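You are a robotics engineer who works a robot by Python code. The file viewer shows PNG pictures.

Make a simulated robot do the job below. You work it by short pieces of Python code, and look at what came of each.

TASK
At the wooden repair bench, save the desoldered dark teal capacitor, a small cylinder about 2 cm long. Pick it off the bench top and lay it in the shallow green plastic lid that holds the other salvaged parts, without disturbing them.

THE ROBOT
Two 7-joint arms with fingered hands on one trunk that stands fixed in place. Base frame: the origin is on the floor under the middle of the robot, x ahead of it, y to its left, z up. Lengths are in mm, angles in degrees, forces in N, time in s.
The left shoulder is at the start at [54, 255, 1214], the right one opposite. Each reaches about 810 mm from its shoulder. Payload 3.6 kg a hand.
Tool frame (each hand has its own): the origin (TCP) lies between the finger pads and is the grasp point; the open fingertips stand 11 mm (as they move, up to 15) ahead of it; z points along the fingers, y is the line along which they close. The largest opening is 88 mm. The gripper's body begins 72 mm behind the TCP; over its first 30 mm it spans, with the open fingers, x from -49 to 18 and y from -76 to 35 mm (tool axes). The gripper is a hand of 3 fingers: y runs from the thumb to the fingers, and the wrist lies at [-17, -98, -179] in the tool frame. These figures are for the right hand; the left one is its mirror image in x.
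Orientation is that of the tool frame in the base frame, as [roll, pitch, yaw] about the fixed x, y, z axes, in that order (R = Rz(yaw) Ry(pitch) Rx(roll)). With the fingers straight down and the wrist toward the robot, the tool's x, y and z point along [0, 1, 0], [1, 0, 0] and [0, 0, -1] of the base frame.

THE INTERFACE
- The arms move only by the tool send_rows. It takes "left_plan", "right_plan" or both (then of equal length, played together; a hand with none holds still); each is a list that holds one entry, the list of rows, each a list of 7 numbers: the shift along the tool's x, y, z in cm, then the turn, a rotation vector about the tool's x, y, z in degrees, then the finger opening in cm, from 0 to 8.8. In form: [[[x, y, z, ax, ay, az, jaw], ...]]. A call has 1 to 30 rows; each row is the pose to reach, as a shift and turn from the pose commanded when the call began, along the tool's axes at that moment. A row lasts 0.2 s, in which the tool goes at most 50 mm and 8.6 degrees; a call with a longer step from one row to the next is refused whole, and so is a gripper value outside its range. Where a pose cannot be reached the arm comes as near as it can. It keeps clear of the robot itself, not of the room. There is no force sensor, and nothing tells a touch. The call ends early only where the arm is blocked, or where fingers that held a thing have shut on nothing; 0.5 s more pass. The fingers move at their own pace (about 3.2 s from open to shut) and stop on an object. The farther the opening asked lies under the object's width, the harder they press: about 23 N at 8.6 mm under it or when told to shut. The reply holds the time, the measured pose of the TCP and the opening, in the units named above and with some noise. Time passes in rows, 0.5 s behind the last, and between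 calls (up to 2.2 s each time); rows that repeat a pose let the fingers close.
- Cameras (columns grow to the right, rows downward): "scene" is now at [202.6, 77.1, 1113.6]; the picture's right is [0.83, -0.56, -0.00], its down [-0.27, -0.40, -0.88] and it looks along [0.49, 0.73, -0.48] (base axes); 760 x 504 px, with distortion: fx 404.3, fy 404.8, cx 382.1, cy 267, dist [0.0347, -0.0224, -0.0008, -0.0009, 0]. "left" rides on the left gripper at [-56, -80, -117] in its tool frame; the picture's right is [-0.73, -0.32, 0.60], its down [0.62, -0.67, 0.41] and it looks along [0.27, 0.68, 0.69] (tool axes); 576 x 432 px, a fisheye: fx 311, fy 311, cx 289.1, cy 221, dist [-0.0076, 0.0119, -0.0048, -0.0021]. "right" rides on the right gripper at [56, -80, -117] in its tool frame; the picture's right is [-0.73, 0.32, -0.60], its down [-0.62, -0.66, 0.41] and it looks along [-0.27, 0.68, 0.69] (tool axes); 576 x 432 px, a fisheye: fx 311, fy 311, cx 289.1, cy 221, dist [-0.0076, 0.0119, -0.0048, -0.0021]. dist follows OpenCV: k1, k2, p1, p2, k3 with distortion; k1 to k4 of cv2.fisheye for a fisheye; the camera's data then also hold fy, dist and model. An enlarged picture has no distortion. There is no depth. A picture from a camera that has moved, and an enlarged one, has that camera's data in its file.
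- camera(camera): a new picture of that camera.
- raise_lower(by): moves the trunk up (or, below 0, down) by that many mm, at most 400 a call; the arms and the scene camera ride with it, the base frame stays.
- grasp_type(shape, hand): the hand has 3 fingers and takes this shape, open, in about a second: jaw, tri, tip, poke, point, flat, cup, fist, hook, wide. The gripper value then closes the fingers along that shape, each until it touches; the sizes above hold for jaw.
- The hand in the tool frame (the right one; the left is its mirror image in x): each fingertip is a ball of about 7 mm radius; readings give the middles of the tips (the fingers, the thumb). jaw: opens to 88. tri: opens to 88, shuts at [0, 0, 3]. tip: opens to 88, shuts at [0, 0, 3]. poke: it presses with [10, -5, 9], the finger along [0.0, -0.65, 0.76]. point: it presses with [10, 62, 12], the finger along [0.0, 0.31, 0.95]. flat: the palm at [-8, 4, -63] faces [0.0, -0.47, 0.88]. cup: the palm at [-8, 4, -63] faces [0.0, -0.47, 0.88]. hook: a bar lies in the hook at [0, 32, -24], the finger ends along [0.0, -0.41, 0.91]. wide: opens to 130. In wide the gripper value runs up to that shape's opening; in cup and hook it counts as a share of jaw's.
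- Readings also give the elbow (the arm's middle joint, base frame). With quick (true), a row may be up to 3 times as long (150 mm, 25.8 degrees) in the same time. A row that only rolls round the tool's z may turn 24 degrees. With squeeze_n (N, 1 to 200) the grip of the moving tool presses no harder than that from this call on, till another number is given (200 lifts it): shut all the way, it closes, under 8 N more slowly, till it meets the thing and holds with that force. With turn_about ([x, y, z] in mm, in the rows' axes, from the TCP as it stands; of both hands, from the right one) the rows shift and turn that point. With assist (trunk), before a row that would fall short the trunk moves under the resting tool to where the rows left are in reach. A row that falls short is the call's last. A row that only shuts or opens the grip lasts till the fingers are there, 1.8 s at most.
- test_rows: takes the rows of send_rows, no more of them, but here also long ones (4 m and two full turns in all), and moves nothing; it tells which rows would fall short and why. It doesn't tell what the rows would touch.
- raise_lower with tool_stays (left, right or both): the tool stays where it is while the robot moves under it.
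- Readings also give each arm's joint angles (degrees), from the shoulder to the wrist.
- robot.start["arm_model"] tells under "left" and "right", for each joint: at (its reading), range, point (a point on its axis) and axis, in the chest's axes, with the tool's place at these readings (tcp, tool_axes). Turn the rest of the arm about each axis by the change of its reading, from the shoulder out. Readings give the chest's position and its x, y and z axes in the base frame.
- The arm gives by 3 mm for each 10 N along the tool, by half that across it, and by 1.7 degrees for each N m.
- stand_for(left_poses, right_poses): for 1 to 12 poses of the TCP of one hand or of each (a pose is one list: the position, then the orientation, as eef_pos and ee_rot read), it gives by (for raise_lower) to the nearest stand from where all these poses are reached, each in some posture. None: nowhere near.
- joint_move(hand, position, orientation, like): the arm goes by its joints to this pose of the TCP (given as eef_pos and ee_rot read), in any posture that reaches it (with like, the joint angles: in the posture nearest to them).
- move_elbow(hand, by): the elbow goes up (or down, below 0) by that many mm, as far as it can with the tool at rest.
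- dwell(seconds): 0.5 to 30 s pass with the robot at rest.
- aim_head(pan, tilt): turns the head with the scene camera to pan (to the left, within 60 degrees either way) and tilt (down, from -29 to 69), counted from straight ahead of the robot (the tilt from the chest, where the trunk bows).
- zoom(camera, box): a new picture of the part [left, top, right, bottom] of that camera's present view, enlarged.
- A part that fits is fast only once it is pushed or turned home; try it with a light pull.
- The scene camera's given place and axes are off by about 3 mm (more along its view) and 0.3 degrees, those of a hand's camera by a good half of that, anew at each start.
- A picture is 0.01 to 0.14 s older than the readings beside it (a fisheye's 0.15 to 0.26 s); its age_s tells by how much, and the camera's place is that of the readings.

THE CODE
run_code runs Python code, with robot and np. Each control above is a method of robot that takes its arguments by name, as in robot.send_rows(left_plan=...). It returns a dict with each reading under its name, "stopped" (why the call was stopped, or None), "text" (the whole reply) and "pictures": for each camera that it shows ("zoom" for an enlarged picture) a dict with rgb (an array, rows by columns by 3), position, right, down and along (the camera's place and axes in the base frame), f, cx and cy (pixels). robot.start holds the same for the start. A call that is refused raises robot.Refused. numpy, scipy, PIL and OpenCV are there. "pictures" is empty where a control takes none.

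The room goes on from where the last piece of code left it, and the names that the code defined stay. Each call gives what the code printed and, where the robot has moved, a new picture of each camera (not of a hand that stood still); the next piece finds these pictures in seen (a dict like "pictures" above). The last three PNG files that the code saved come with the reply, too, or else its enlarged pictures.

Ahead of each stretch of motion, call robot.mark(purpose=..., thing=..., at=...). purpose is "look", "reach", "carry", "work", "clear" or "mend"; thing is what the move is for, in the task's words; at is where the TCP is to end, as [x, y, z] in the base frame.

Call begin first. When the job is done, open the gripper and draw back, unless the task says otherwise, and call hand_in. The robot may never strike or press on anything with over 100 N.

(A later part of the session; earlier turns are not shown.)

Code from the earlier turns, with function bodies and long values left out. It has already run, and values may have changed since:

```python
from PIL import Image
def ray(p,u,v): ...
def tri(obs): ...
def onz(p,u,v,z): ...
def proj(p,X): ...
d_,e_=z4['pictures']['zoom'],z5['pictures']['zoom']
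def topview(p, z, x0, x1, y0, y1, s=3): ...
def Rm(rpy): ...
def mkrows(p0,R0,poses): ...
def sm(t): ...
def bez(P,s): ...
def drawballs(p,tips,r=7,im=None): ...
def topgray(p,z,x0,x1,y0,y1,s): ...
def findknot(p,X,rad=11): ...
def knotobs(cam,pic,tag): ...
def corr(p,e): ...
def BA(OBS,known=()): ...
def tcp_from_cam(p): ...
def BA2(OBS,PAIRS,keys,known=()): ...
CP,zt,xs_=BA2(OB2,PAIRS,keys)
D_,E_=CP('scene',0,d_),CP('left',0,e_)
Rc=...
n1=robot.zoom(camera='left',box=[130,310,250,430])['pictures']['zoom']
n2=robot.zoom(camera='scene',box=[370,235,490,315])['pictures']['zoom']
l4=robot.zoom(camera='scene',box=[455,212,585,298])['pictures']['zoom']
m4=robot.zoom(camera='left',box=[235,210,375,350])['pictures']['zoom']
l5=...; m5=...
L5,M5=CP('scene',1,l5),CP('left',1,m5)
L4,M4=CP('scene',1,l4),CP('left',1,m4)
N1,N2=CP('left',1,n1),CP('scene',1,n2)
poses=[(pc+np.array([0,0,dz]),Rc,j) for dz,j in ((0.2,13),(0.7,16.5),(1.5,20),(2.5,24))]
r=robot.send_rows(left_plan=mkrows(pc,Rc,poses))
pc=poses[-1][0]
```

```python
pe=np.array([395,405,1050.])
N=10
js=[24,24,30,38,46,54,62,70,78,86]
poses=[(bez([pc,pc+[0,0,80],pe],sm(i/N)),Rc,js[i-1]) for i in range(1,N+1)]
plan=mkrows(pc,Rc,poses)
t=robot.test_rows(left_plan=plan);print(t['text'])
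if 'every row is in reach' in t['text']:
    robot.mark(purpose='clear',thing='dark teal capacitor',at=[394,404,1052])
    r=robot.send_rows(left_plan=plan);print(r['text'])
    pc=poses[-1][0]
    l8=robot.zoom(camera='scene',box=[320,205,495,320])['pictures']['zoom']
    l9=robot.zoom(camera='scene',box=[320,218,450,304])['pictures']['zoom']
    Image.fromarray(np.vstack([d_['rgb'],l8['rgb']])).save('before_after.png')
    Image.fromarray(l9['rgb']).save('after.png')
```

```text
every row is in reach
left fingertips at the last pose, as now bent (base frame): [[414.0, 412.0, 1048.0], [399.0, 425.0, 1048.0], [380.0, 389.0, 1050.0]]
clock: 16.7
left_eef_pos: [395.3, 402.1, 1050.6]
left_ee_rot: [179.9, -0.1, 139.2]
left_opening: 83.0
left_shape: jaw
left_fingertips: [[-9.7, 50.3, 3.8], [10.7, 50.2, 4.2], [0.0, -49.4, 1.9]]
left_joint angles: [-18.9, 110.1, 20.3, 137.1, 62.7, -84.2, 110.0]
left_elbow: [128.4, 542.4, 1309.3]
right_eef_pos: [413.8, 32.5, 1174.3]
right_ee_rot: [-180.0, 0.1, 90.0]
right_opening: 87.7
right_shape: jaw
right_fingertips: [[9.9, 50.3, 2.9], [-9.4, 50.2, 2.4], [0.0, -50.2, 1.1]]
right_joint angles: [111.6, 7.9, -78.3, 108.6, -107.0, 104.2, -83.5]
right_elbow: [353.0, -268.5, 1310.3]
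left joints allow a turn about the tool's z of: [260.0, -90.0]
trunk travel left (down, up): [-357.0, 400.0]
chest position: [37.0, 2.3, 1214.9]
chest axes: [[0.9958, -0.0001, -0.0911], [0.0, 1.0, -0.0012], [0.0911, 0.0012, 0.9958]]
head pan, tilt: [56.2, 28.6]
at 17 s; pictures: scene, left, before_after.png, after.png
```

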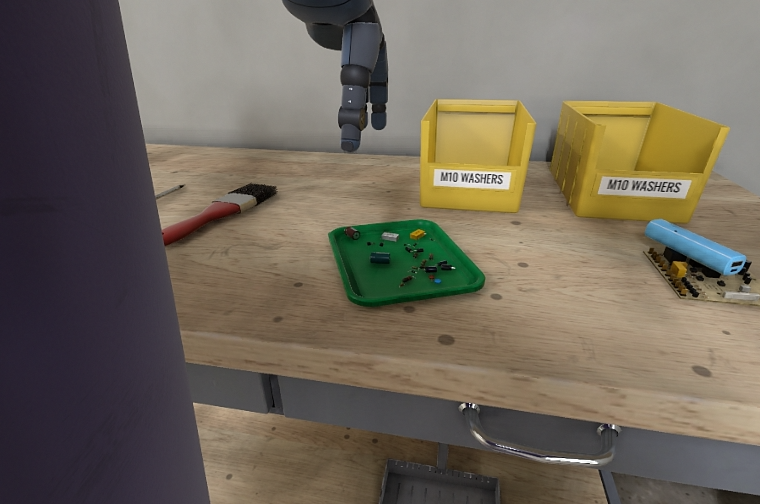

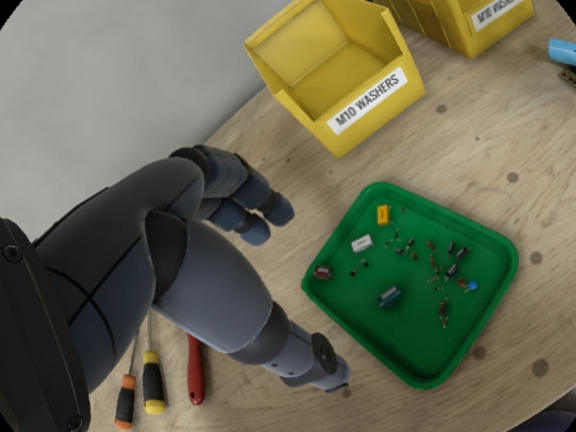

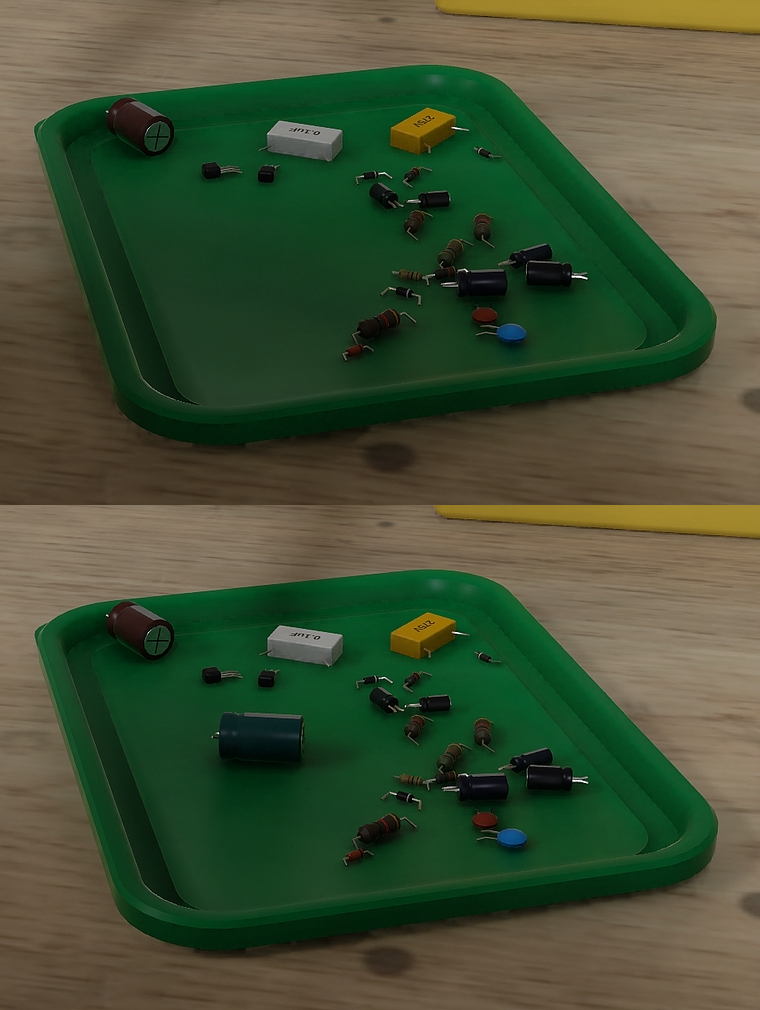

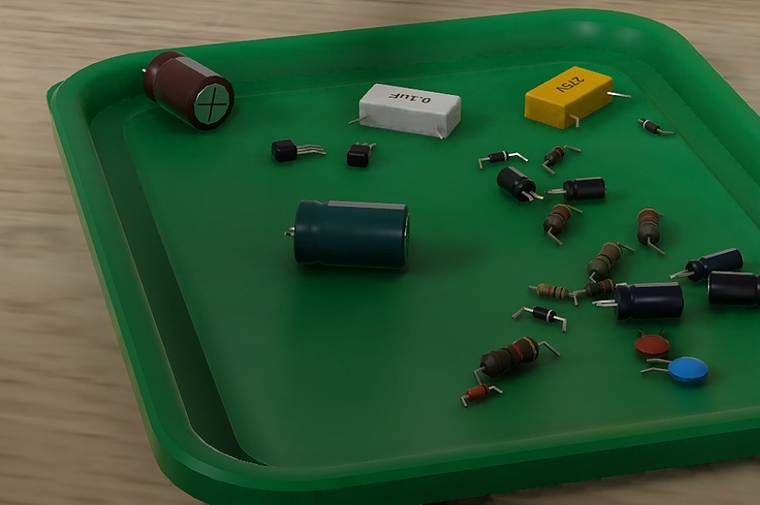

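Request:
hand_in()

```text
Handed in.
```

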